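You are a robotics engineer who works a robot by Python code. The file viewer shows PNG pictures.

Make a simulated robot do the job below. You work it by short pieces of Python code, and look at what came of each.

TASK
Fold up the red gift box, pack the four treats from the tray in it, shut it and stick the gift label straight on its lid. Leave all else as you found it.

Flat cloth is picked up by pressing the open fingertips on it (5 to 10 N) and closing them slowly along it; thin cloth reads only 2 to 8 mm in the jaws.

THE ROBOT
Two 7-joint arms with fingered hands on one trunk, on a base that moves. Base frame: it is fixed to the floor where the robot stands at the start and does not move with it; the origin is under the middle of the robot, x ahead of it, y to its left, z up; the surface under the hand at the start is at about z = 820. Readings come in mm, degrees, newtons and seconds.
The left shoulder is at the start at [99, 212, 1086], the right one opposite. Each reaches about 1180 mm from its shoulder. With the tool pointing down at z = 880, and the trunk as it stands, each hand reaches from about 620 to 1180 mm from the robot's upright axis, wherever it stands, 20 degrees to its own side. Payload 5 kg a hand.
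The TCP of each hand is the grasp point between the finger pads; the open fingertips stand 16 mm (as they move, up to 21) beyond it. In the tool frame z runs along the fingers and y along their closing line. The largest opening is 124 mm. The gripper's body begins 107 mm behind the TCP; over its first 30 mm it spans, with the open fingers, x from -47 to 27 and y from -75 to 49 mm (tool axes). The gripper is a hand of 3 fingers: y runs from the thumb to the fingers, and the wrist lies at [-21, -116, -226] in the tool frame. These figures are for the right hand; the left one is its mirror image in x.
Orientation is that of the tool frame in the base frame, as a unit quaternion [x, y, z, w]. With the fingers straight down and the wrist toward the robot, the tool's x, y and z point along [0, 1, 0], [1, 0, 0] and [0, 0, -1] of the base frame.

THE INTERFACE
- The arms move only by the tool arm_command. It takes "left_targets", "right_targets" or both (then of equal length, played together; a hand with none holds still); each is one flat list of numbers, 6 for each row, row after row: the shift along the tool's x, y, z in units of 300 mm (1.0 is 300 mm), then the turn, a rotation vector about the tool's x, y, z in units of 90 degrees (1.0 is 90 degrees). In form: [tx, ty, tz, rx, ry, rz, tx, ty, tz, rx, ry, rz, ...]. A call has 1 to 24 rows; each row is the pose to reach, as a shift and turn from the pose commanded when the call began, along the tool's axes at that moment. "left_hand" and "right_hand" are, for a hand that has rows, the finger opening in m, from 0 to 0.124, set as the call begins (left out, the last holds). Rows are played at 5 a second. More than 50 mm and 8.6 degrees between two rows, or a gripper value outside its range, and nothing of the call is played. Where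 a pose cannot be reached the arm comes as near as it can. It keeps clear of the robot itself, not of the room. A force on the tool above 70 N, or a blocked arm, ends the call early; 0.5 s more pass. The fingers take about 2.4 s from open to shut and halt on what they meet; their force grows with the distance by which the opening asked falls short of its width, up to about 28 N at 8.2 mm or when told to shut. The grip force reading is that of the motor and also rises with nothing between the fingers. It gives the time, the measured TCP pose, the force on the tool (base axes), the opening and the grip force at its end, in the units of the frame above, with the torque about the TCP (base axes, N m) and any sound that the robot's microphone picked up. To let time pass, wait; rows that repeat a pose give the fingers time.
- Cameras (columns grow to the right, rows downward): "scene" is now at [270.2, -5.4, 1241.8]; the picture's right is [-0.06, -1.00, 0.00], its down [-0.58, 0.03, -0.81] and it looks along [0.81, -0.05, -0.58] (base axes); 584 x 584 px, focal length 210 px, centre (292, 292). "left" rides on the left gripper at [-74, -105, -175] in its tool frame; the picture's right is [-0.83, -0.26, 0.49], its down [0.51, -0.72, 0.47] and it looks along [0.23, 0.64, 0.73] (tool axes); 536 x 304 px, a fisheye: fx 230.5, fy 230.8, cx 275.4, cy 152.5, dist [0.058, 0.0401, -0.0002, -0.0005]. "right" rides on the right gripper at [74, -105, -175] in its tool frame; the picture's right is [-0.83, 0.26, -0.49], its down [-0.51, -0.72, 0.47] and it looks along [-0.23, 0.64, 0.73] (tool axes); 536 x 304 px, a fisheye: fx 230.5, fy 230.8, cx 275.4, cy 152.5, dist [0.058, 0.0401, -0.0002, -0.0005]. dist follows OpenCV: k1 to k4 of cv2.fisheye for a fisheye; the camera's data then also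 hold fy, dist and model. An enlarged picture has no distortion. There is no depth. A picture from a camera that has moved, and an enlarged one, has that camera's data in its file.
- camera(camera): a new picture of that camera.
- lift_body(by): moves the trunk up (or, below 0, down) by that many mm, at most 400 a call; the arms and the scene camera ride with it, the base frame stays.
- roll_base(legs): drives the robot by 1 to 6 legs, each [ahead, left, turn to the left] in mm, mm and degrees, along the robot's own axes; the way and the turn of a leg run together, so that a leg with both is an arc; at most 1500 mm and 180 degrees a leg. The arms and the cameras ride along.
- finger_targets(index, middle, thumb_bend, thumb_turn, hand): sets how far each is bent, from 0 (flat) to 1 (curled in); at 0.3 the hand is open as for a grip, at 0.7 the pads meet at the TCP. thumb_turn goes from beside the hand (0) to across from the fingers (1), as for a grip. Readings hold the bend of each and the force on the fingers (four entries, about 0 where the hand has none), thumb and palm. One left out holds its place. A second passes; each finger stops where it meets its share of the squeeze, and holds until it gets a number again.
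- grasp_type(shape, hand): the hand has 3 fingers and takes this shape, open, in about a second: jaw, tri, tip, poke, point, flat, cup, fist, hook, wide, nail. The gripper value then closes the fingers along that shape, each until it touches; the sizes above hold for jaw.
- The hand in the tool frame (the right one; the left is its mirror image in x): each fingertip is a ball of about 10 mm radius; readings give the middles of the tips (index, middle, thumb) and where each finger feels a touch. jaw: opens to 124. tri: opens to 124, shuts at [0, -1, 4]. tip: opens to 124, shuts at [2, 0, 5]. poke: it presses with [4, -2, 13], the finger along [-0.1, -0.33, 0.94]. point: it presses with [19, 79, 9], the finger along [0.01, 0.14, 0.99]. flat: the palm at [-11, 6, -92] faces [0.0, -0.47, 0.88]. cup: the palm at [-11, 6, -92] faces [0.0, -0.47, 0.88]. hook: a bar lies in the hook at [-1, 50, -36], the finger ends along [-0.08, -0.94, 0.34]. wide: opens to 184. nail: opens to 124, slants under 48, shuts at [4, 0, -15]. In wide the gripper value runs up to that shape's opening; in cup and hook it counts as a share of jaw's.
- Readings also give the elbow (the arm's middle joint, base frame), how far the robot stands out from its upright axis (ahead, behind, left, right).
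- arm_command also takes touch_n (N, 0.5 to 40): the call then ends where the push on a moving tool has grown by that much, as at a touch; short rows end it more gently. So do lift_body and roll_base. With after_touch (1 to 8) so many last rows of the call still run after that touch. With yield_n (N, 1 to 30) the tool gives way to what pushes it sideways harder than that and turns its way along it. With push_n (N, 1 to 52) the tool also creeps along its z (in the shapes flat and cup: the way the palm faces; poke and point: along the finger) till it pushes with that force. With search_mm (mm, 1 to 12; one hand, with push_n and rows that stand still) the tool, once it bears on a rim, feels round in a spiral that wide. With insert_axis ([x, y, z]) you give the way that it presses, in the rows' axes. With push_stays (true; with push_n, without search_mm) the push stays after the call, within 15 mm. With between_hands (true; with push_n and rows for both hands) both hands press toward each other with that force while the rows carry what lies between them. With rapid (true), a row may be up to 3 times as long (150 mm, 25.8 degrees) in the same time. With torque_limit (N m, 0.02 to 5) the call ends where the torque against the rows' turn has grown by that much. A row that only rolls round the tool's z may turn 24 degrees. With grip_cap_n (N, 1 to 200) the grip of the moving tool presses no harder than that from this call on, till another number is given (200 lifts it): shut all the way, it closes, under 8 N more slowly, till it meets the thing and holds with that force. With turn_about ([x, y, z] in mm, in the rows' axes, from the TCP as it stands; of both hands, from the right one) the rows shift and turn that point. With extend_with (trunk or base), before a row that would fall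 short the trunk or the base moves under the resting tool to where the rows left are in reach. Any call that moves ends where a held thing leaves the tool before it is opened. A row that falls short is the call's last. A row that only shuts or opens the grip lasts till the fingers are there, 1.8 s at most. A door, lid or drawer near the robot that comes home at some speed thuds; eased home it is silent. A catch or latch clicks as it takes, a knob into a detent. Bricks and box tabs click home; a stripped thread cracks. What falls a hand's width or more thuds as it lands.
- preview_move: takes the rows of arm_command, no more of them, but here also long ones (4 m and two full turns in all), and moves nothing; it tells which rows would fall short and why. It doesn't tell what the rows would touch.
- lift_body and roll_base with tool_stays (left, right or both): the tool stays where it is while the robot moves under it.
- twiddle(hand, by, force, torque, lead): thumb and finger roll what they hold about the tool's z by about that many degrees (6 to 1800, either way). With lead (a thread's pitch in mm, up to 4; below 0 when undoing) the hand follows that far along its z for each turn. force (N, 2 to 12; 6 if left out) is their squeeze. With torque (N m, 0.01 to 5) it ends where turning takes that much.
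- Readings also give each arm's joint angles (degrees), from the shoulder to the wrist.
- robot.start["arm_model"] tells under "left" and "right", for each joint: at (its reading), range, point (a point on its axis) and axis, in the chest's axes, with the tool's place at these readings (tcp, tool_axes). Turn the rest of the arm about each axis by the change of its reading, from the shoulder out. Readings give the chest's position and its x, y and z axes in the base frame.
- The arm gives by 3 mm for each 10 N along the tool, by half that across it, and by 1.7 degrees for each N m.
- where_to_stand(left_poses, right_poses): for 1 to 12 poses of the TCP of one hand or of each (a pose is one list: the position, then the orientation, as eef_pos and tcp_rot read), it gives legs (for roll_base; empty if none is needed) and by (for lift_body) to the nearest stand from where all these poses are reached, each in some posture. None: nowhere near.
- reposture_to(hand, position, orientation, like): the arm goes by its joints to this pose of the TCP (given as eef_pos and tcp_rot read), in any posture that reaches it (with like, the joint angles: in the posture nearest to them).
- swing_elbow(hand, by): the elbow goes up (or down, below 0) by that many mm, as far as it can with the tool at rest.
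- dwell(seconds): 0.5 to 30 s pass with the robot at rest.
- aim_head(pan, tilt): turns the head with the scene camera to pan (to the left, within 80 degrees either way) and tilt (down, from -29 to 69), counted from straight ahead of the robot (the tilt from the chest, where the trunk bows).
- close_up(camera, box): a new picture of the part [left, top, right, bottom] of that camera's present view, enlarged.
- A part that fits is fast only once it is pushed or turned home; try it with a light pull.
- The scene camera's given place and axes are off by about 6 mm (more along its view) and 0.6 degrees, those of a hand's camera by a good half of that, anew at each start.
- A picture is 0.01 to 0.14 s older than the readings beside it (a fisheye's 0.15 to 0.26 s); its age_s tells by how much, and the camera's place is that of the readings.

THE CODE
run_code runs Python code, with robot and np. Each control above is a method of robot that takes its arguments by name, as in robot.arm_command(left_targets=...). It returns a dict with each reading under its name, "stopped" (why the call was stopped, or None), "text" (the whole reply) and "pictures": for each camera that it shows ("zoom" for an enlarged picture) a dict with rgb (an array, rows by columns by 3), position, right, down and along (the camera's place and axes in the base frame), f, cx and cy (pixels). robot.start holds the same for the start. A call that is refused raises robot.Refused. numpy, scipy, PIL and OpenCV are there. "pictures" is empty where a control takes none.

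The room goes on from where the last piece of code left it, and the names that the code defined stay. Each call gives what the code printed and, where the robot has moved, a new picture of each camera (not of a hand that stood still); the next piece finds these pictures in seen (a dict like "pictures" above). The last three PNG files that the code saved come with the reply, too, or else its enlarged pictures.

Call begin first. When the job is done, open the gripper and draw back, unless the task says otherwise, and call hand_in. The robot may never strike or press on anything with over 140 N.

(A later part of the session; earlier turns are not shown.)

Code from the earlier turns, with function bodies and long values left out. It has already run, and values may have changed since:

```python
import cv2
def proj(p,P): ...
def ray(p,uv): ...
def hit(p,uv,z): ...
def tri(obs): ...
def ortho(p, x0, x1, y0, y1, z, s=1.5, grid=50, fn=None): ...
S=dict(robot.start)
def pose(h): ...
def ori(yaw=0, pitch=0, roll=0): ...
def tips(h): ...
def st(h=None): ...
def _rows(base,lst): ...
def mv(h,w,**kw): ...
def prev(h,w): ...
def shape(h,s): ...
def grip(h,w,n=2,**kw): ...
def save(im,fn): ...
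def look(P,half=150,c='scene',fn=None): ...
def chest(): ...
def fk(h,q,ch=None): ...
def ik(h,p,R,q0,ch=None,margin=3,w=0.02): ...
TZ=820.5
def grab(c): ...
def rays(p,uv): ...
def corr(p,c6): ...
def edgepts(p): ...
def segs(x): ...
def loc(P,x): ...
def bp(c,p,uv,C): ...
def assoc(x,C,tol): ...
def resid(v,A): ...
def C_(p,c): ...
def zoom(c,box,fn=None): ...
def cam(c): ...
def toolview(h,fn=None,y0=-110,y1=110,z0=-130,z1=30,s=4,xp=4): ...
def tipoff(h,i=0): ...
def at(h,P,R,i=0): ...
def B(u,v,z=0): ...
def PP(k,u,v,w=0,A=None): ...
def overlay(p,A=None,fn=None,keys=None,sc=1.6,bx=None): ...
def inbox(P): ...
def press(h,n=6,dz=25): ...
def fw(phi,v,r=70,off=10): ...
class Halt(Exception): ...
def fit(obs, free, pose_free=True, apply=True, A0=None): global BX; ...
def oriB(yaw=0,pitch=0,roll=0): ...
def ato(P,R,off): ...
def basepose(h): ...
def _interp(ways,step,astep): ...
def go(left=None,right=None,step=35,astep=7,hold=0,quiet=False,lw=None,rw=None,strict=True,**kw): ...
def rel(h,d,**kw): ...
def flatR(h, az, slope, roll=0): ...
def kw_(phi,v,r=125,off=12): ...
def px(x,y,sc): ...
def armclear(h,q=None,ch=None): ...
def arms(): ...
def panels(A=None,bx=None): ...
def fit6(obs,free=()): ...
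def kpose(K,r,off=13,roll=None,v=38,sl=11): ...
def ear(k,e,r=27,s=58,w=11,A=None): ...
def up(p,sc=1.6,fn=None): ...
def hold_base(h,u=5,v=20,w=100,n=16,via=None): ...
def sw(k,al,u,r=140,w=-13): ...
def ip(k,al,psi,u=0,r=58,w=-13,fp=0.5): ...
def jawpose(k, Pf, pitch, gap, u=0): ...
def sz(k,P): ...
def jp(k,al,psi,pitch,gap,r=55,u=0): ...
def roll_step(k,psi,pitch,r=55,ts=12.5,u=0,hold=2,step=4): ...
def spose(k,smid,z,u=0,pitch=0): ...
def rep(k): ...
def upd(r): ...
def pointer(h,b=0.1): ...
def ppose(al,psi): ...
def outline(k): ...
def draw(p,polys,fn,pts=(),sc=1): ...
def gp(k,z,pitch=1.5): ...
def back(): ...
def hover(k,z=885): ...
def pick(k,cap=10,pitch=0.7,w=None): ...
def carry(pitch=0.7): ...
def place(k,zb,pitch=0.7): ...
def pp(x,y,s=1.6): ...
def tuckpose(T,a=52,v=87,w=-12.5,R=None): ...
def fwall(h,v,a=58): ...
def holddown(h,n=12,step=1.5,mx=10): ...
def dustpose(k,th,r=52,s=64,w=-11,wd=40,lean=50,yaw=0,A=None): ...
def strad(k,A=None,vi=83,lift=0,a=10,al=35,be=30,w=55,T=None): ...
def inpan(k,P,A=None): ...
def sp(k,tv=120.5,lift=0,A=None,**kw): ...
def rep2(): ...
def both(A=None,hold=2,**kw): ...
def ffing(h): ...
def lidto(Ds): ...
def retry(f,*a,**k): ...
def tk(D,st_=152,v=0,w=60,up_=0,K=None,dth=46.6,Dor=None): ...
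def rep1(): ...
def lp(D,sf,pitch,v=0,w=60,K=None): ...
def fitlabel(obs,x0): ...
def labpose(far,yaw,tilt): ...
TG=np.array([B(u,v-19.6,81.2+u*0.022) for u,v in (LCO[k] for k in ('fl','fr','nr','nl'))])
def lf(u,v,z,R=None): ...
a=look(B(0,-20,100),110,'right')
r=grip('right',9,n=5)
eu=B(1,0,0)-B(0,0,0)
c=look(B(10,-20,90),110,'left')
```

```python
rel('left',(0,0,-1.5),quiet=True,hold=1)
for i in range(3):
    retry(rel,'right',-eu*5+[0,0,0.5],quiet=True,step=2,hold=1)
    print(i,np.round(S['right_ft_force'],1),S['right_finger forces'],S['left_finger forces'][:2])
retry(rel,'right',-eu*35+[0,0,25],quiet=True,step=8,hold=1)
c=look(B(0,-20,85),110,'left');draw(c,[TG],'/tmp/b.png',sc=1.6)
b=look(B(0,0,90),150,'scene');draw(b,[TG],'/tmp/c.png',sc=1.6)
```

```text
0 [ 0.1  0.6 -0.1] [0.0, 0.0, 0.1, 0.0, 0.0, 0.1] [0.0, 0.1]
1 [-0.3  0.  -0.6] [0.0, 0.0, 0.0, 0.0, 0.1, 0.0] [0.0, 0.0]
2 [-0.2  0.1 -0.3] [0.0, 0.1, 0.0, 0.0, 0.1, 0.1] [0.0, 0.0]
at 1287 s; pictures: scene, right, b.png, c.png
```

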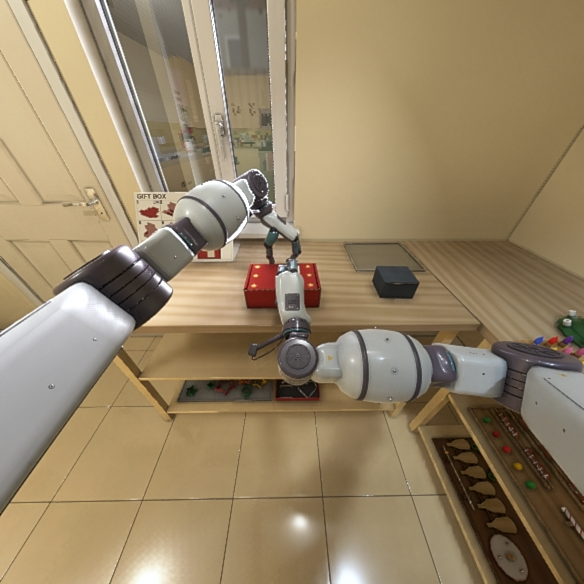

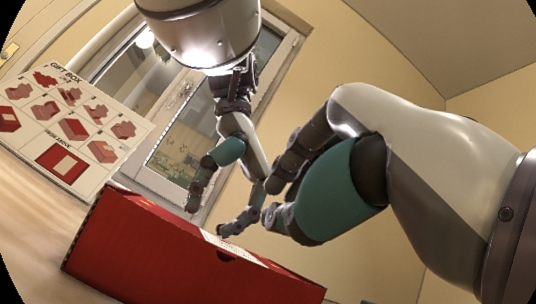

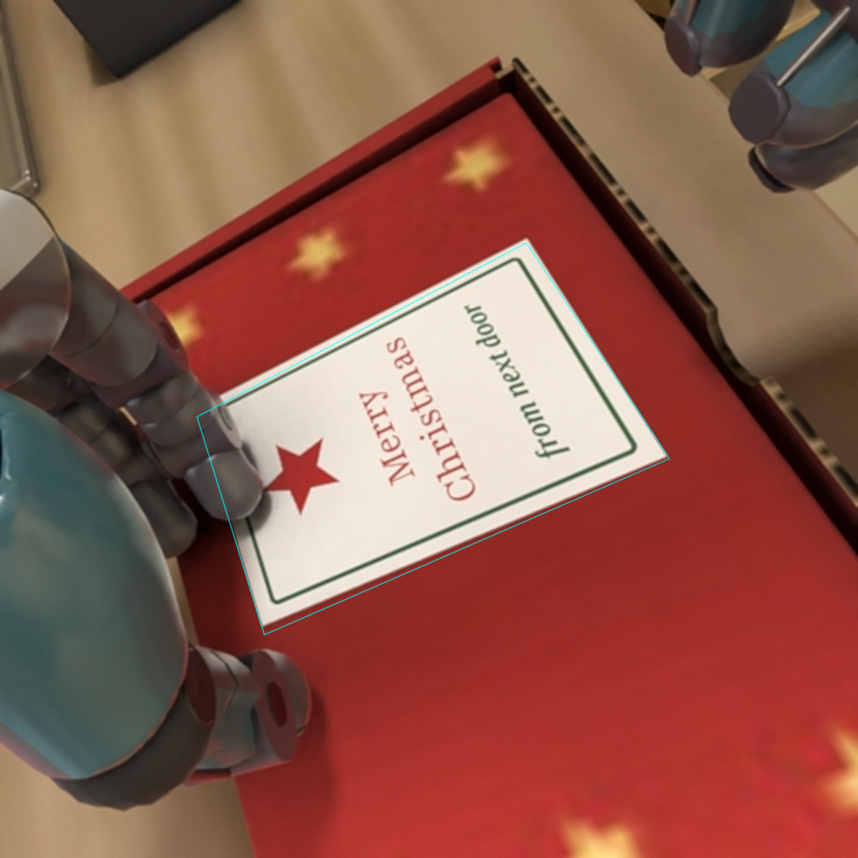

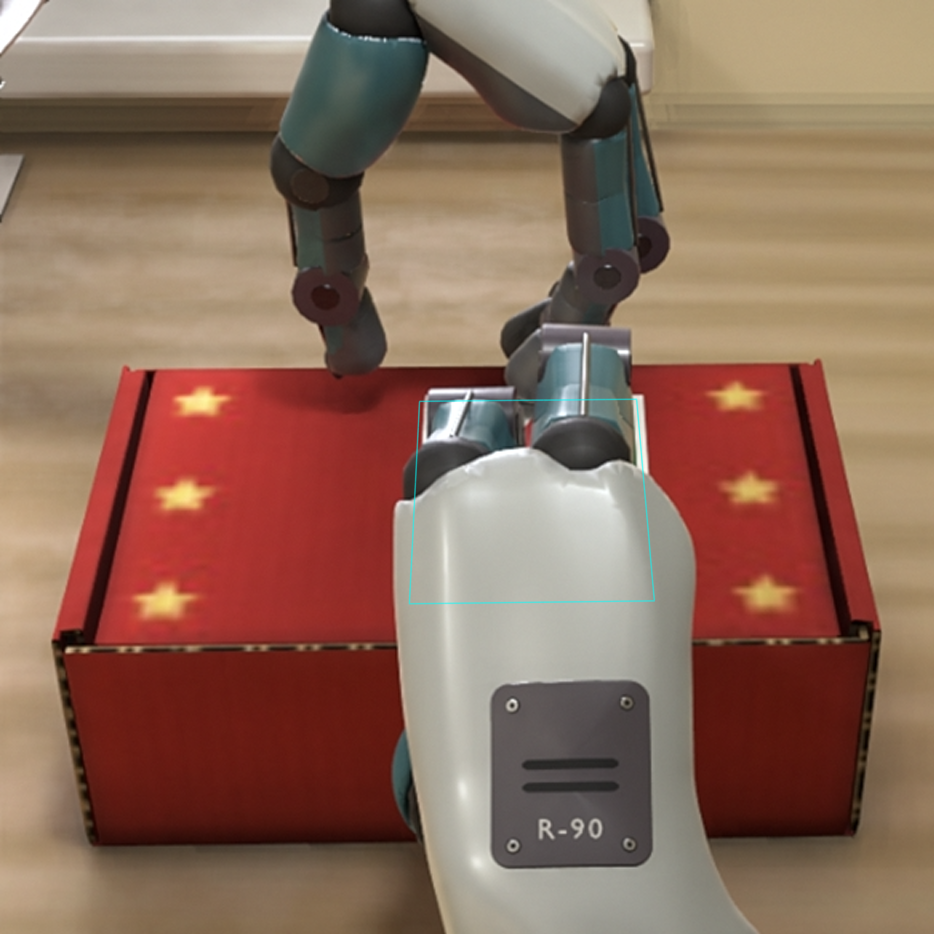

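```python
rel('left',(0,0,14),quiet=True)
go(right=[((670,20,1010),oriB(0,65)),((690,-150,1020),ori(10,35))],quiet=True);arms()
def dab(u,v,n=11,t=1.0):
    go(left=[lf(u,v,107)],quiet=True,step=20)
    r=go(left=[lf(u,v,86)],quiet=True,step=2.5,touch_n=3)
    for i in range(8):
        rel('left',(0,0,-1.6),quiet=True,hold=2)
        if S['left_mean force'][2]>n: break
    r=upd(robot.dwell(seconds=t))
    print((u,v),np.round(S['left_mean force'],1),S['left_finger forces'],inbox(tips('left')[0]),[l for l in r['text'].split('\n') if 'sound' in l])
    go(left=[lf(u,v,107)],quiet=True,step=6)
dab(-12,-19.6,13,2)
c=look(B(0,-20,85),110,'left');draw(c,[TG],'/tmp/b.png',sc=1.6)
b=look(B(0,0,90),150,'scene');draw(b,[TG],'/tmp/c.png',sc=1.6)
```

```text
left q [114.1, 5.3, -61.9, 42.3, 88.7, -86.4, -58.5] elbow [473.2, 390.3, 1106.6] clear table/disp (243, 469)
right q [106.4, 77.3, -74.9, 123.6, 27.8, -40.5, 64.4] elbow [139.3, -505.0, 1131.0] clear table/disp (236, 266)
  OFF left 5.1 1.1
  OFF left 7.3 1.3
  OFF left 8.6 1.2
(-12, -19.6) [-0.2  2.9 15.6] [10.8, 5.1, 0.0, 0.0, 0.1, 0.0] [-13.2 -19.4  94.1] []
at 1301 s; pictures: scene, right, left, b.png, c.png
```

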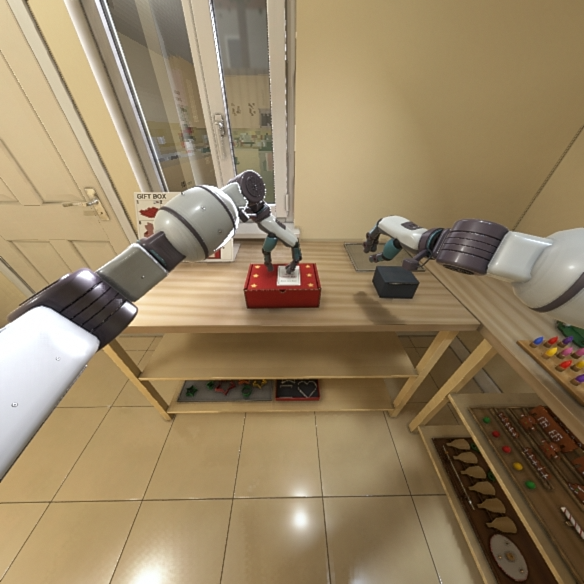

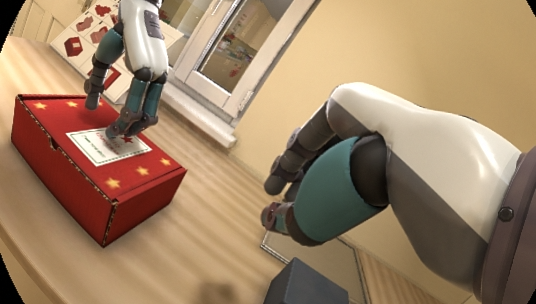

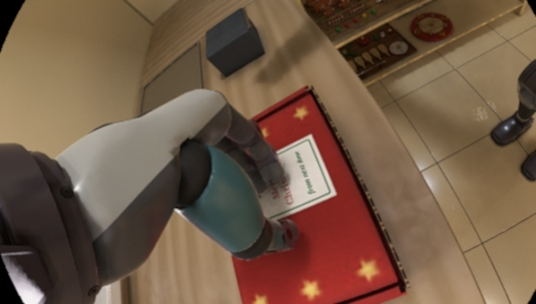

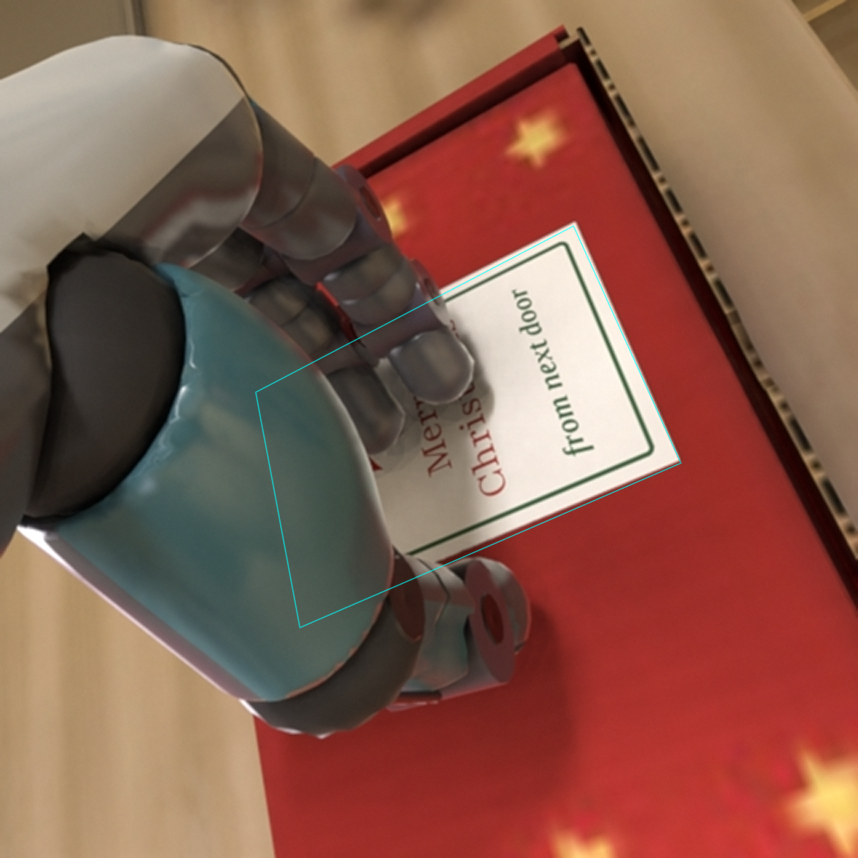

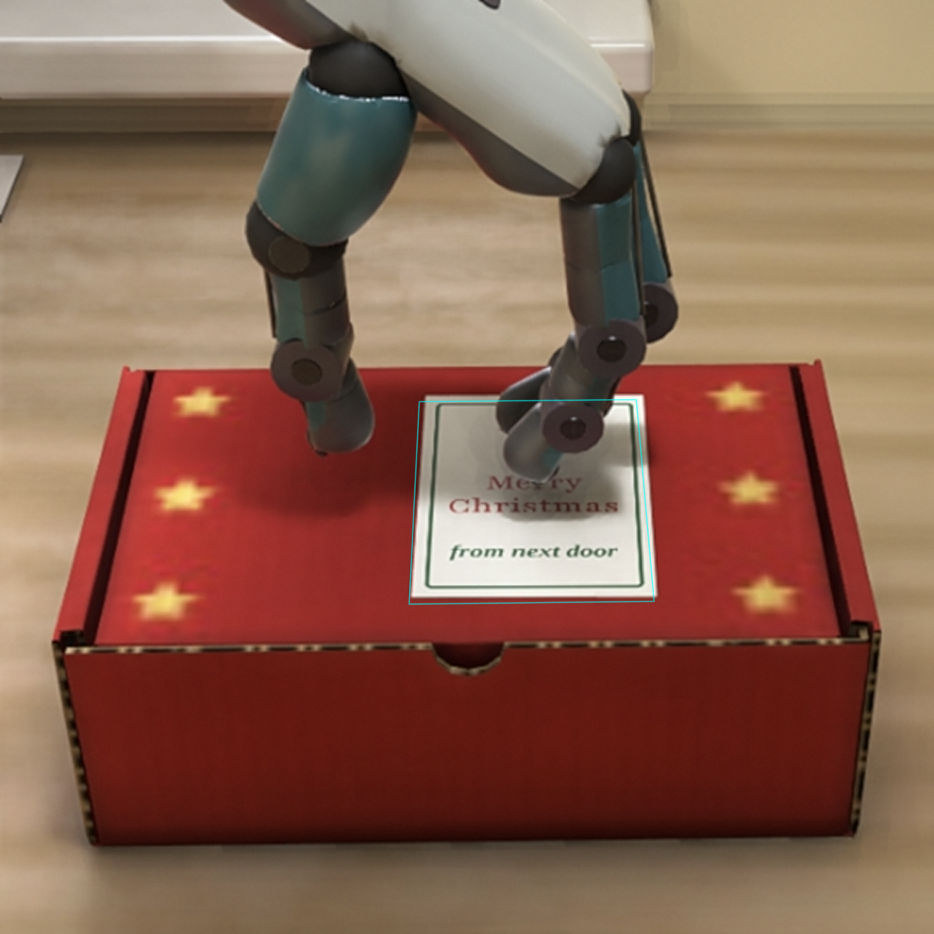

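```python
import io,contextlib
for u,v in ((-45,4),(-45,-20.5),(-45,-46),(-12,-46),(22,-46),(22,-20.5),(22,4),(-12,4)):
    f=io.StringIO()
    with contextlib.redirect_stdout(f): dab(u,v,9,1.0)
    print([l for l in f.getvalue().split('\n') if l and 'OFF' not in l])
go(left=[lf(-10,-20,150),((760,290,1010),ori(-65))],quiet=True)
b=look(B(0,0,80),150,'scene');draw(b,[TG],'/tmp/a.png',sc=1.6)
c=look(B(0,0,70),170,'left');up(c,1.6,'/tmp/b.png')
a=look(B(0,0,70),170,'right');up(a,1.6,'/tmp/c.png')
```

```text
['(-45, 4) [-1.9  0.7 11.1] [4.2, 6.2, 0.0, 0.1, 0.1, 0.0] [-46.    3.4  93.3] []']
['(-45, -20.5) [ 1.3  0.6 11.2] [8.8, 2.6, 0.1, 0.1, 0.0, 0.0] [-45.5 -20.5  93.1] []']
['(-45, -46) [0.6 0.5 9.3] [8.8, 0.7, 0.1, 0.0, 0.1, 0.1] [-46.5 -46.7  92.7] []']
['(-12, -46) [-0.8  1.7 10.5] [8.9, 2.0, 0.0, 0.1, 0.0, 0.0] [-12.2 -44.8  93.7] []']
['(22, -46) [1.1 0.2 8.6] [8.6, 0.6, 0.0, 0.1, 0.0, 0.1] [ 21.  -44.4  94.6] []']
['(22, -20.5) [ 1.2 -1.1 11.1] [11.3, 0.0, 0.1, 0.1, 0.0, 0.1] [ 21.1 -18.9  95.8] []']
['(22, 4) [ 0.9 -1.2 10.2] [10.6, 0.0, 0.0, 0.0, 0.0, 0.0] [20.1  3.8 95.8] []']
['(-12, 4) [ 0.6  0.5 11.1] [11.4, 0.1, 0.0, 0.0, 0.1, 0.0] [-12.    5.8  94.1] []']
  OFF left 5.1 0.3
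at 1372 s; pictures: scene, left, a.png, b.png, c.png
```

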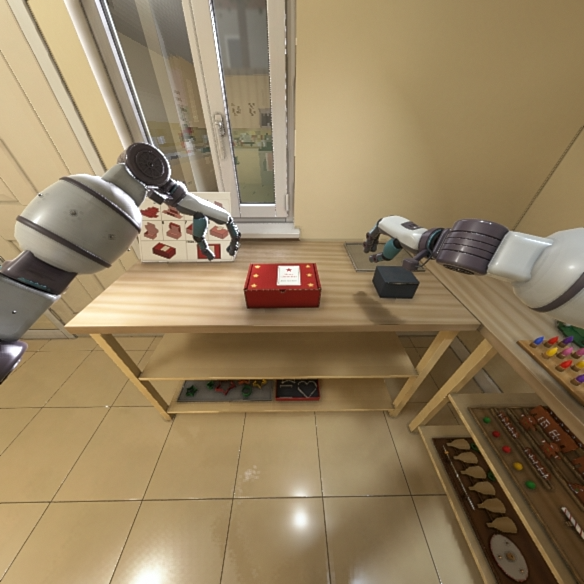

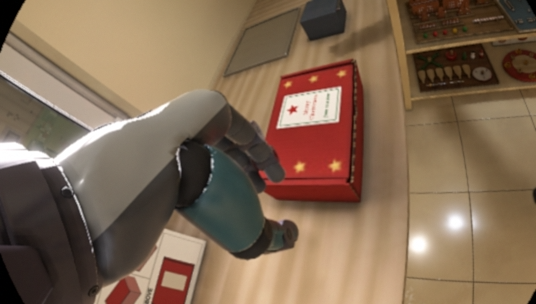

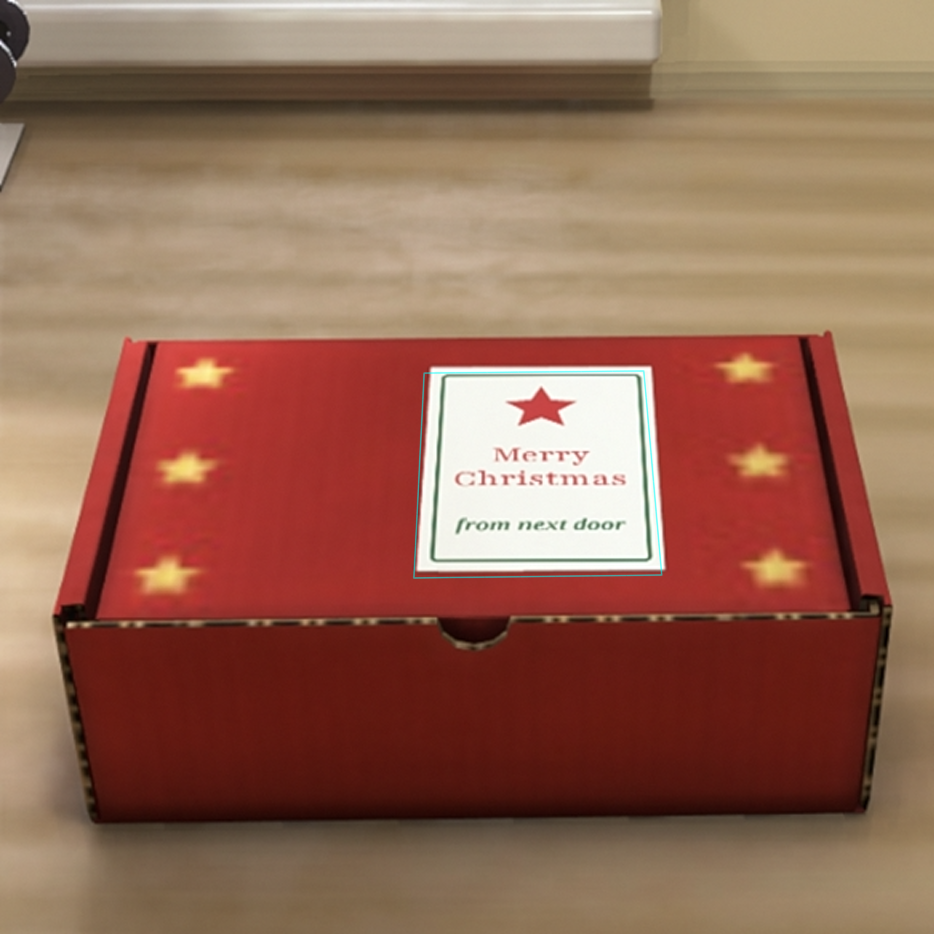

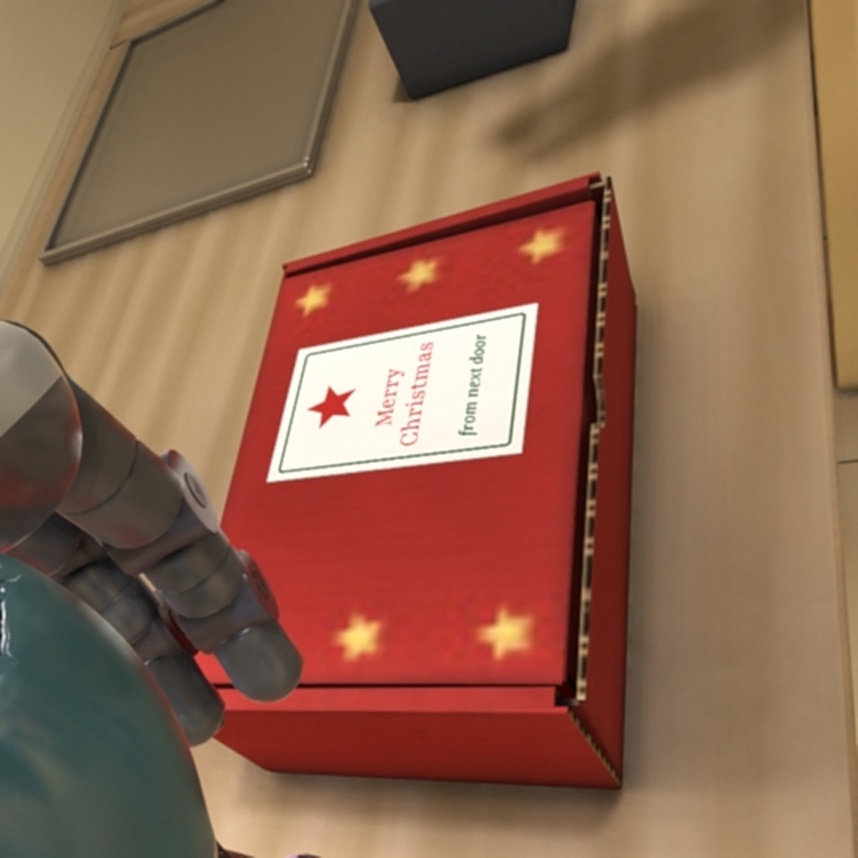

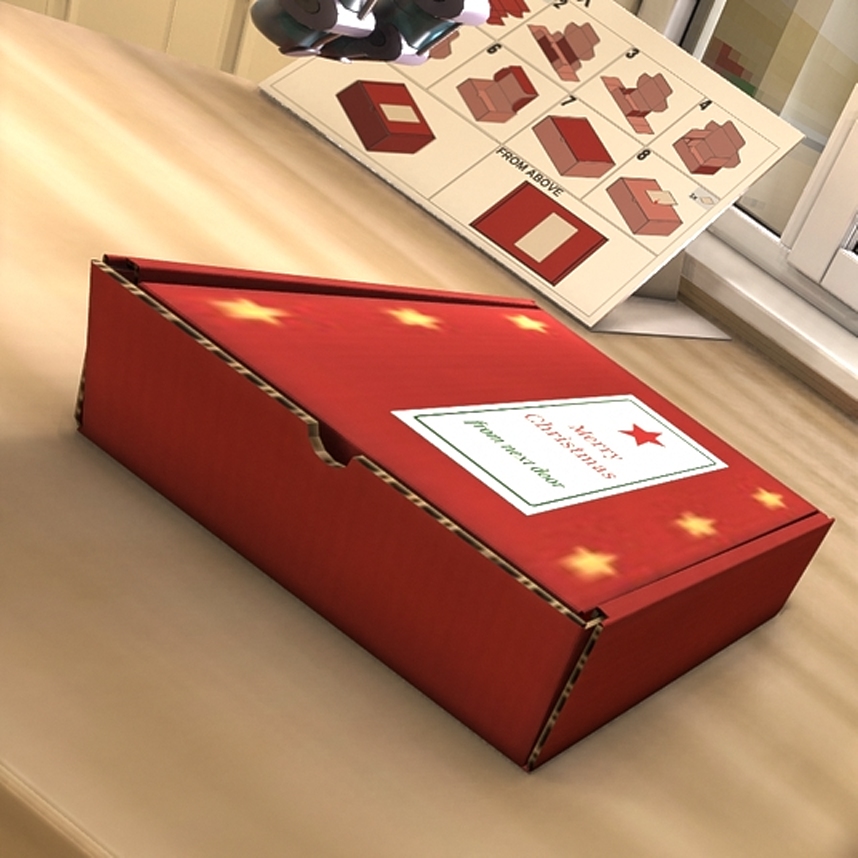

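```python
def labmeas(p,stars,lab,sc=1.6):
    Hh=cv2.getPerspectiveTransform(np.float32(stars),np.float32([(56,92.5),(56,-92.5),(-56,-92.5),(-56,92.5)]))
    Q=cv2.perspectiveTransform(np.float32([lab]),Hh)[0];e=Q[0]+Q[1]-Q[2]-Q[3];w=Q[0]+Q[3]-Q[1]-Q[2]
    print(Q.round(1).tolist(),'centre',Q.mean(0).round(1),'yaw',round(np.degrees(np.arctan2(e[1],e[0])),1),round(np.degrees(np.arctan2(w[1],w[0]))-90,1))
labmeas(b,[(205,374),(745,368),(776,568),(167,575)],[(430,367),(652,366),(665,570),(416,571)])
b0=look(B(0,-20,82),90,'scene')
go(left=[lf(-10,-20,150),lf(-42,-12,107)],quiet=True)
r=go(left=[lf(-42,-12,86)],quiet=True,step=2.5,touch_n=2)
for i in range(5):
    rel('left',(0,0,-1),quiet=True,hold=2)
    if S['left_mean force'][2]>3: break
ev=B(0,1,0)-B(0,0,0)
for i in range(5):
    rel('left',-ev*2.5,quiet=True,hold=2);print(np.round(S['left_mean force'],1),inbox(tips('left')[0]))
rel('left',(0,0,15),quiet=True,step=5)
go(left=[lf(-10,-20,150),((760,290,1010),ori(-65))],quiet=True)
b1=look(B(0,-20,82),90,'scene')
save(np.hstack([b0['rgb'],b1['rgb']]),'/tmp/a.png')
```

```text
[[58.79999923706055, 15.5], [57.900001525878906, -60.70000076293945], [-56.400001525878906, -58.70000076293945], [-55.400001525878906, 16.899999618530273]] centre [  1.2 -21.7] yaw -0.8 -0.7
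  OFF left 5.8 0.4
[0.4 0.5 3.3] [-41.9 -12.1  94.4]
[-0.1  1.1  3.5] [-40.  -14.   94.9]
[0.2 1.1 3.8] [-39.6 -18.6  92.3]
[0.4 1.  3.5] [-42.1 -19.6  93.7]
[-0.4  0.4  3. ] [-39.4 -23.3  94.2]
at 1386 s; pictures: scene, left, a.png
```

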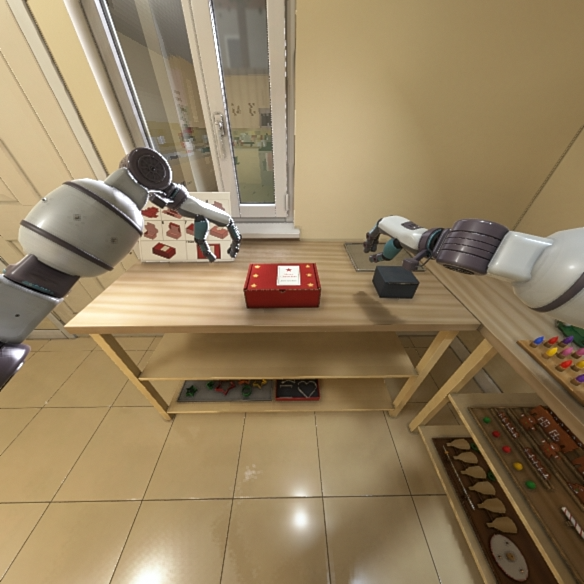

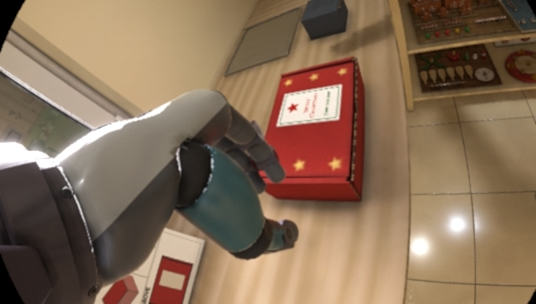

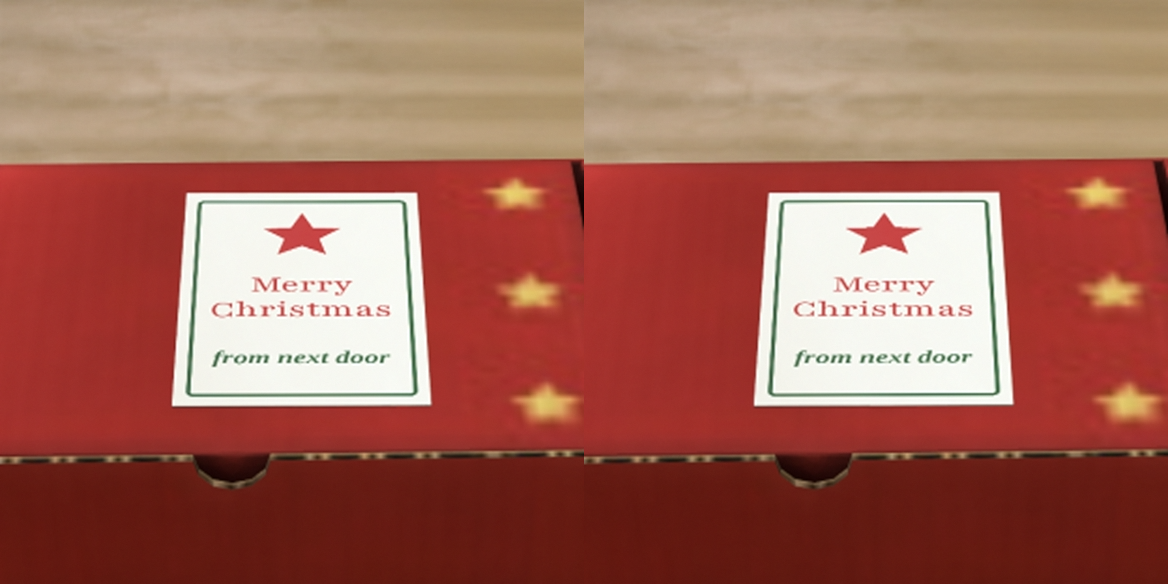

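```python
go(left=[((650,480,1040),ori(-30))],right=[((620,-190,1050),ori(15,10))],lw=100,rw=100,quiet=True,hold=4)
st();arms()
r=upd(robot.dwell(seconds=25));print([l for l in r['text'].split('\n') if 'sound' in l])
b=look(B(0,0,60),170,'scene');up(b,1.4,'/tmp/a.png')
s0=C_(robot.start['pictures']['scene'],'scene');s1=cam('scene')
o0=ortho(s0,150,1200,-900,650,TZ+5,0.5);o1=ortho(s1,150,1200,-900,650,TZ+5,0.5)
save(np.vstack([o0,o1]),'/tmp/b.png')
a=look(B(0,0,60),190,'right');up(a,1.5,'/tmp/c.png')
```

```text
left pos [ 650.   479.2 1041.9] z [0.0, -0.0, -1.0] y [0.87, -0.5, 0.0] F [-0.3, 0.1, 0.0] w 99.5 ff [0.0, 0.1, 0.0, 0.1, 0.0, 0.1]
right pos [ 620.2 -187.9 1050.2] z [0.17, 0.04, -0.98] y [0.95, 0.26, 0.18] F [-0.1, 0.6, 0.0] w 101.4 ff [0.1, 0.1, 0.0, 0.1, 0.0, 0.1]
left q [92.3, 58.5, -36.3, 108.0, 76.8, -83.5, 8.3] elbow [242.1, 774.7, 1048.9] clear table/disp (361, 837)
right q [117.9, 79.1, -72.6, 120.0, 73.3, -59.7, 30.7] elbow [128.4, -509.3, 1158.8] clear table/disp (264, 354)
[]
at 1414 s; pictures: scene, right, left, a.png, b.png, c.png
```

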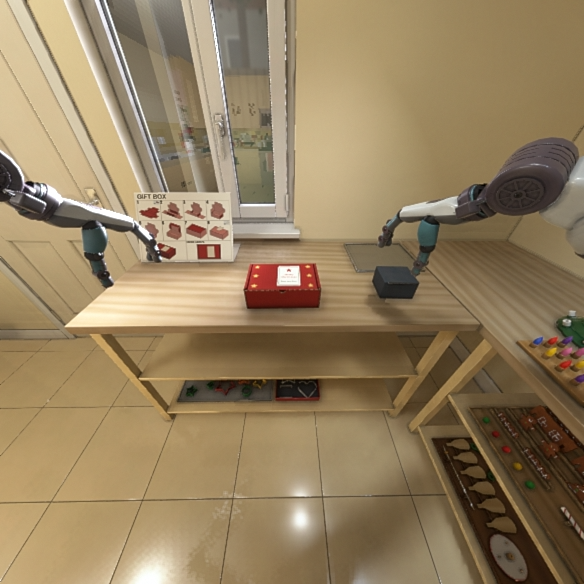

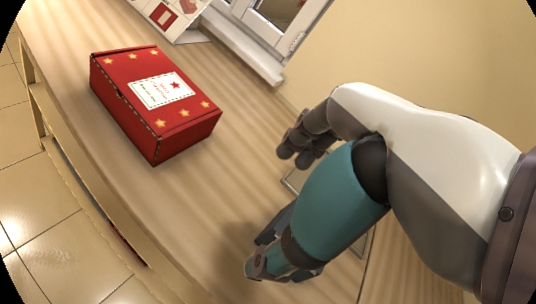

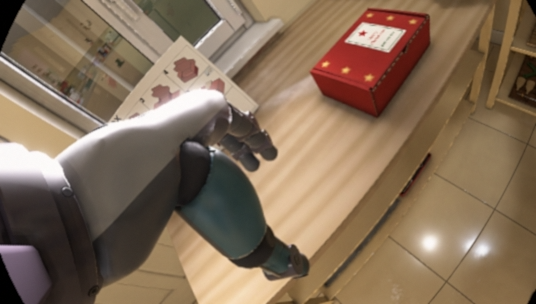

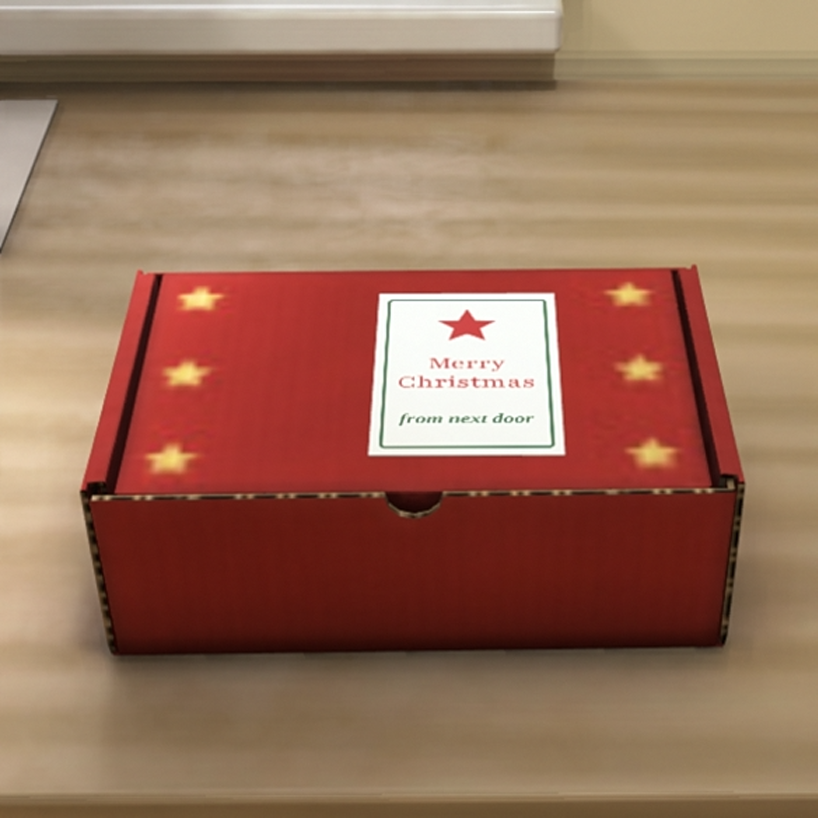

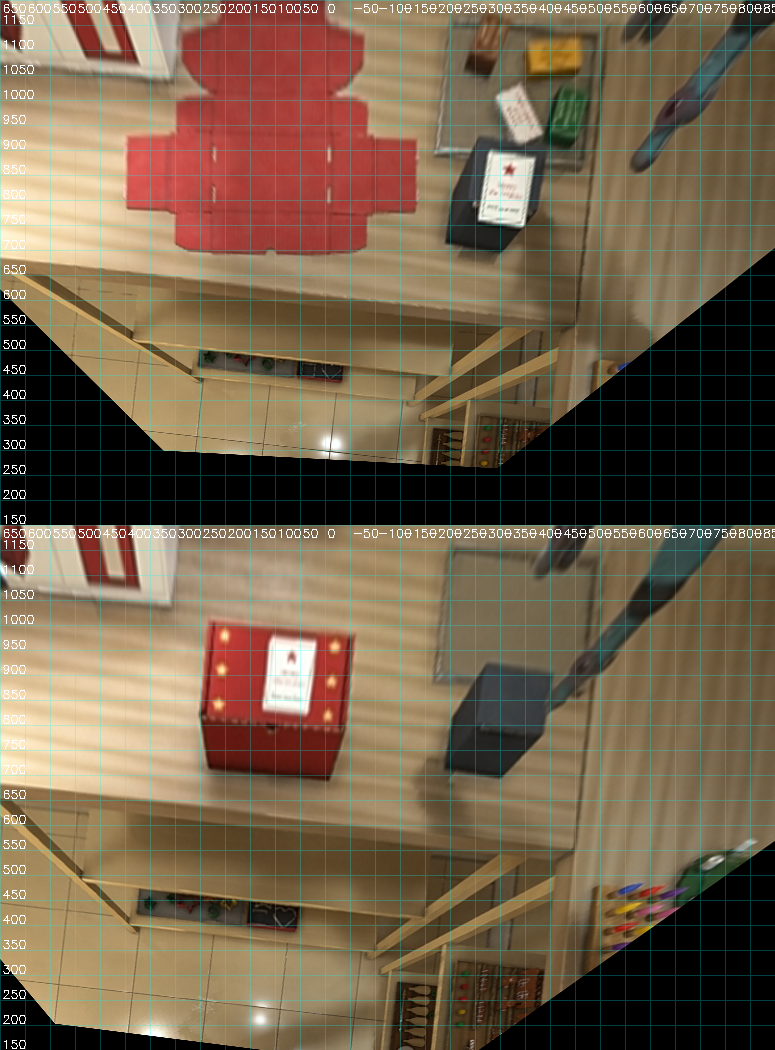

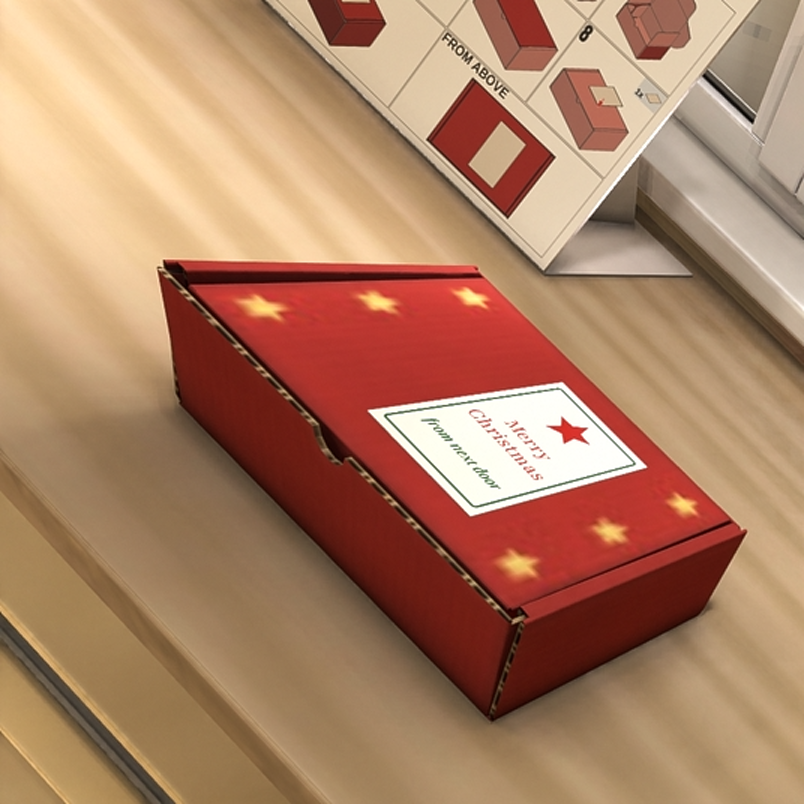

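Request:
hand_in()

```text
Handed in.
```

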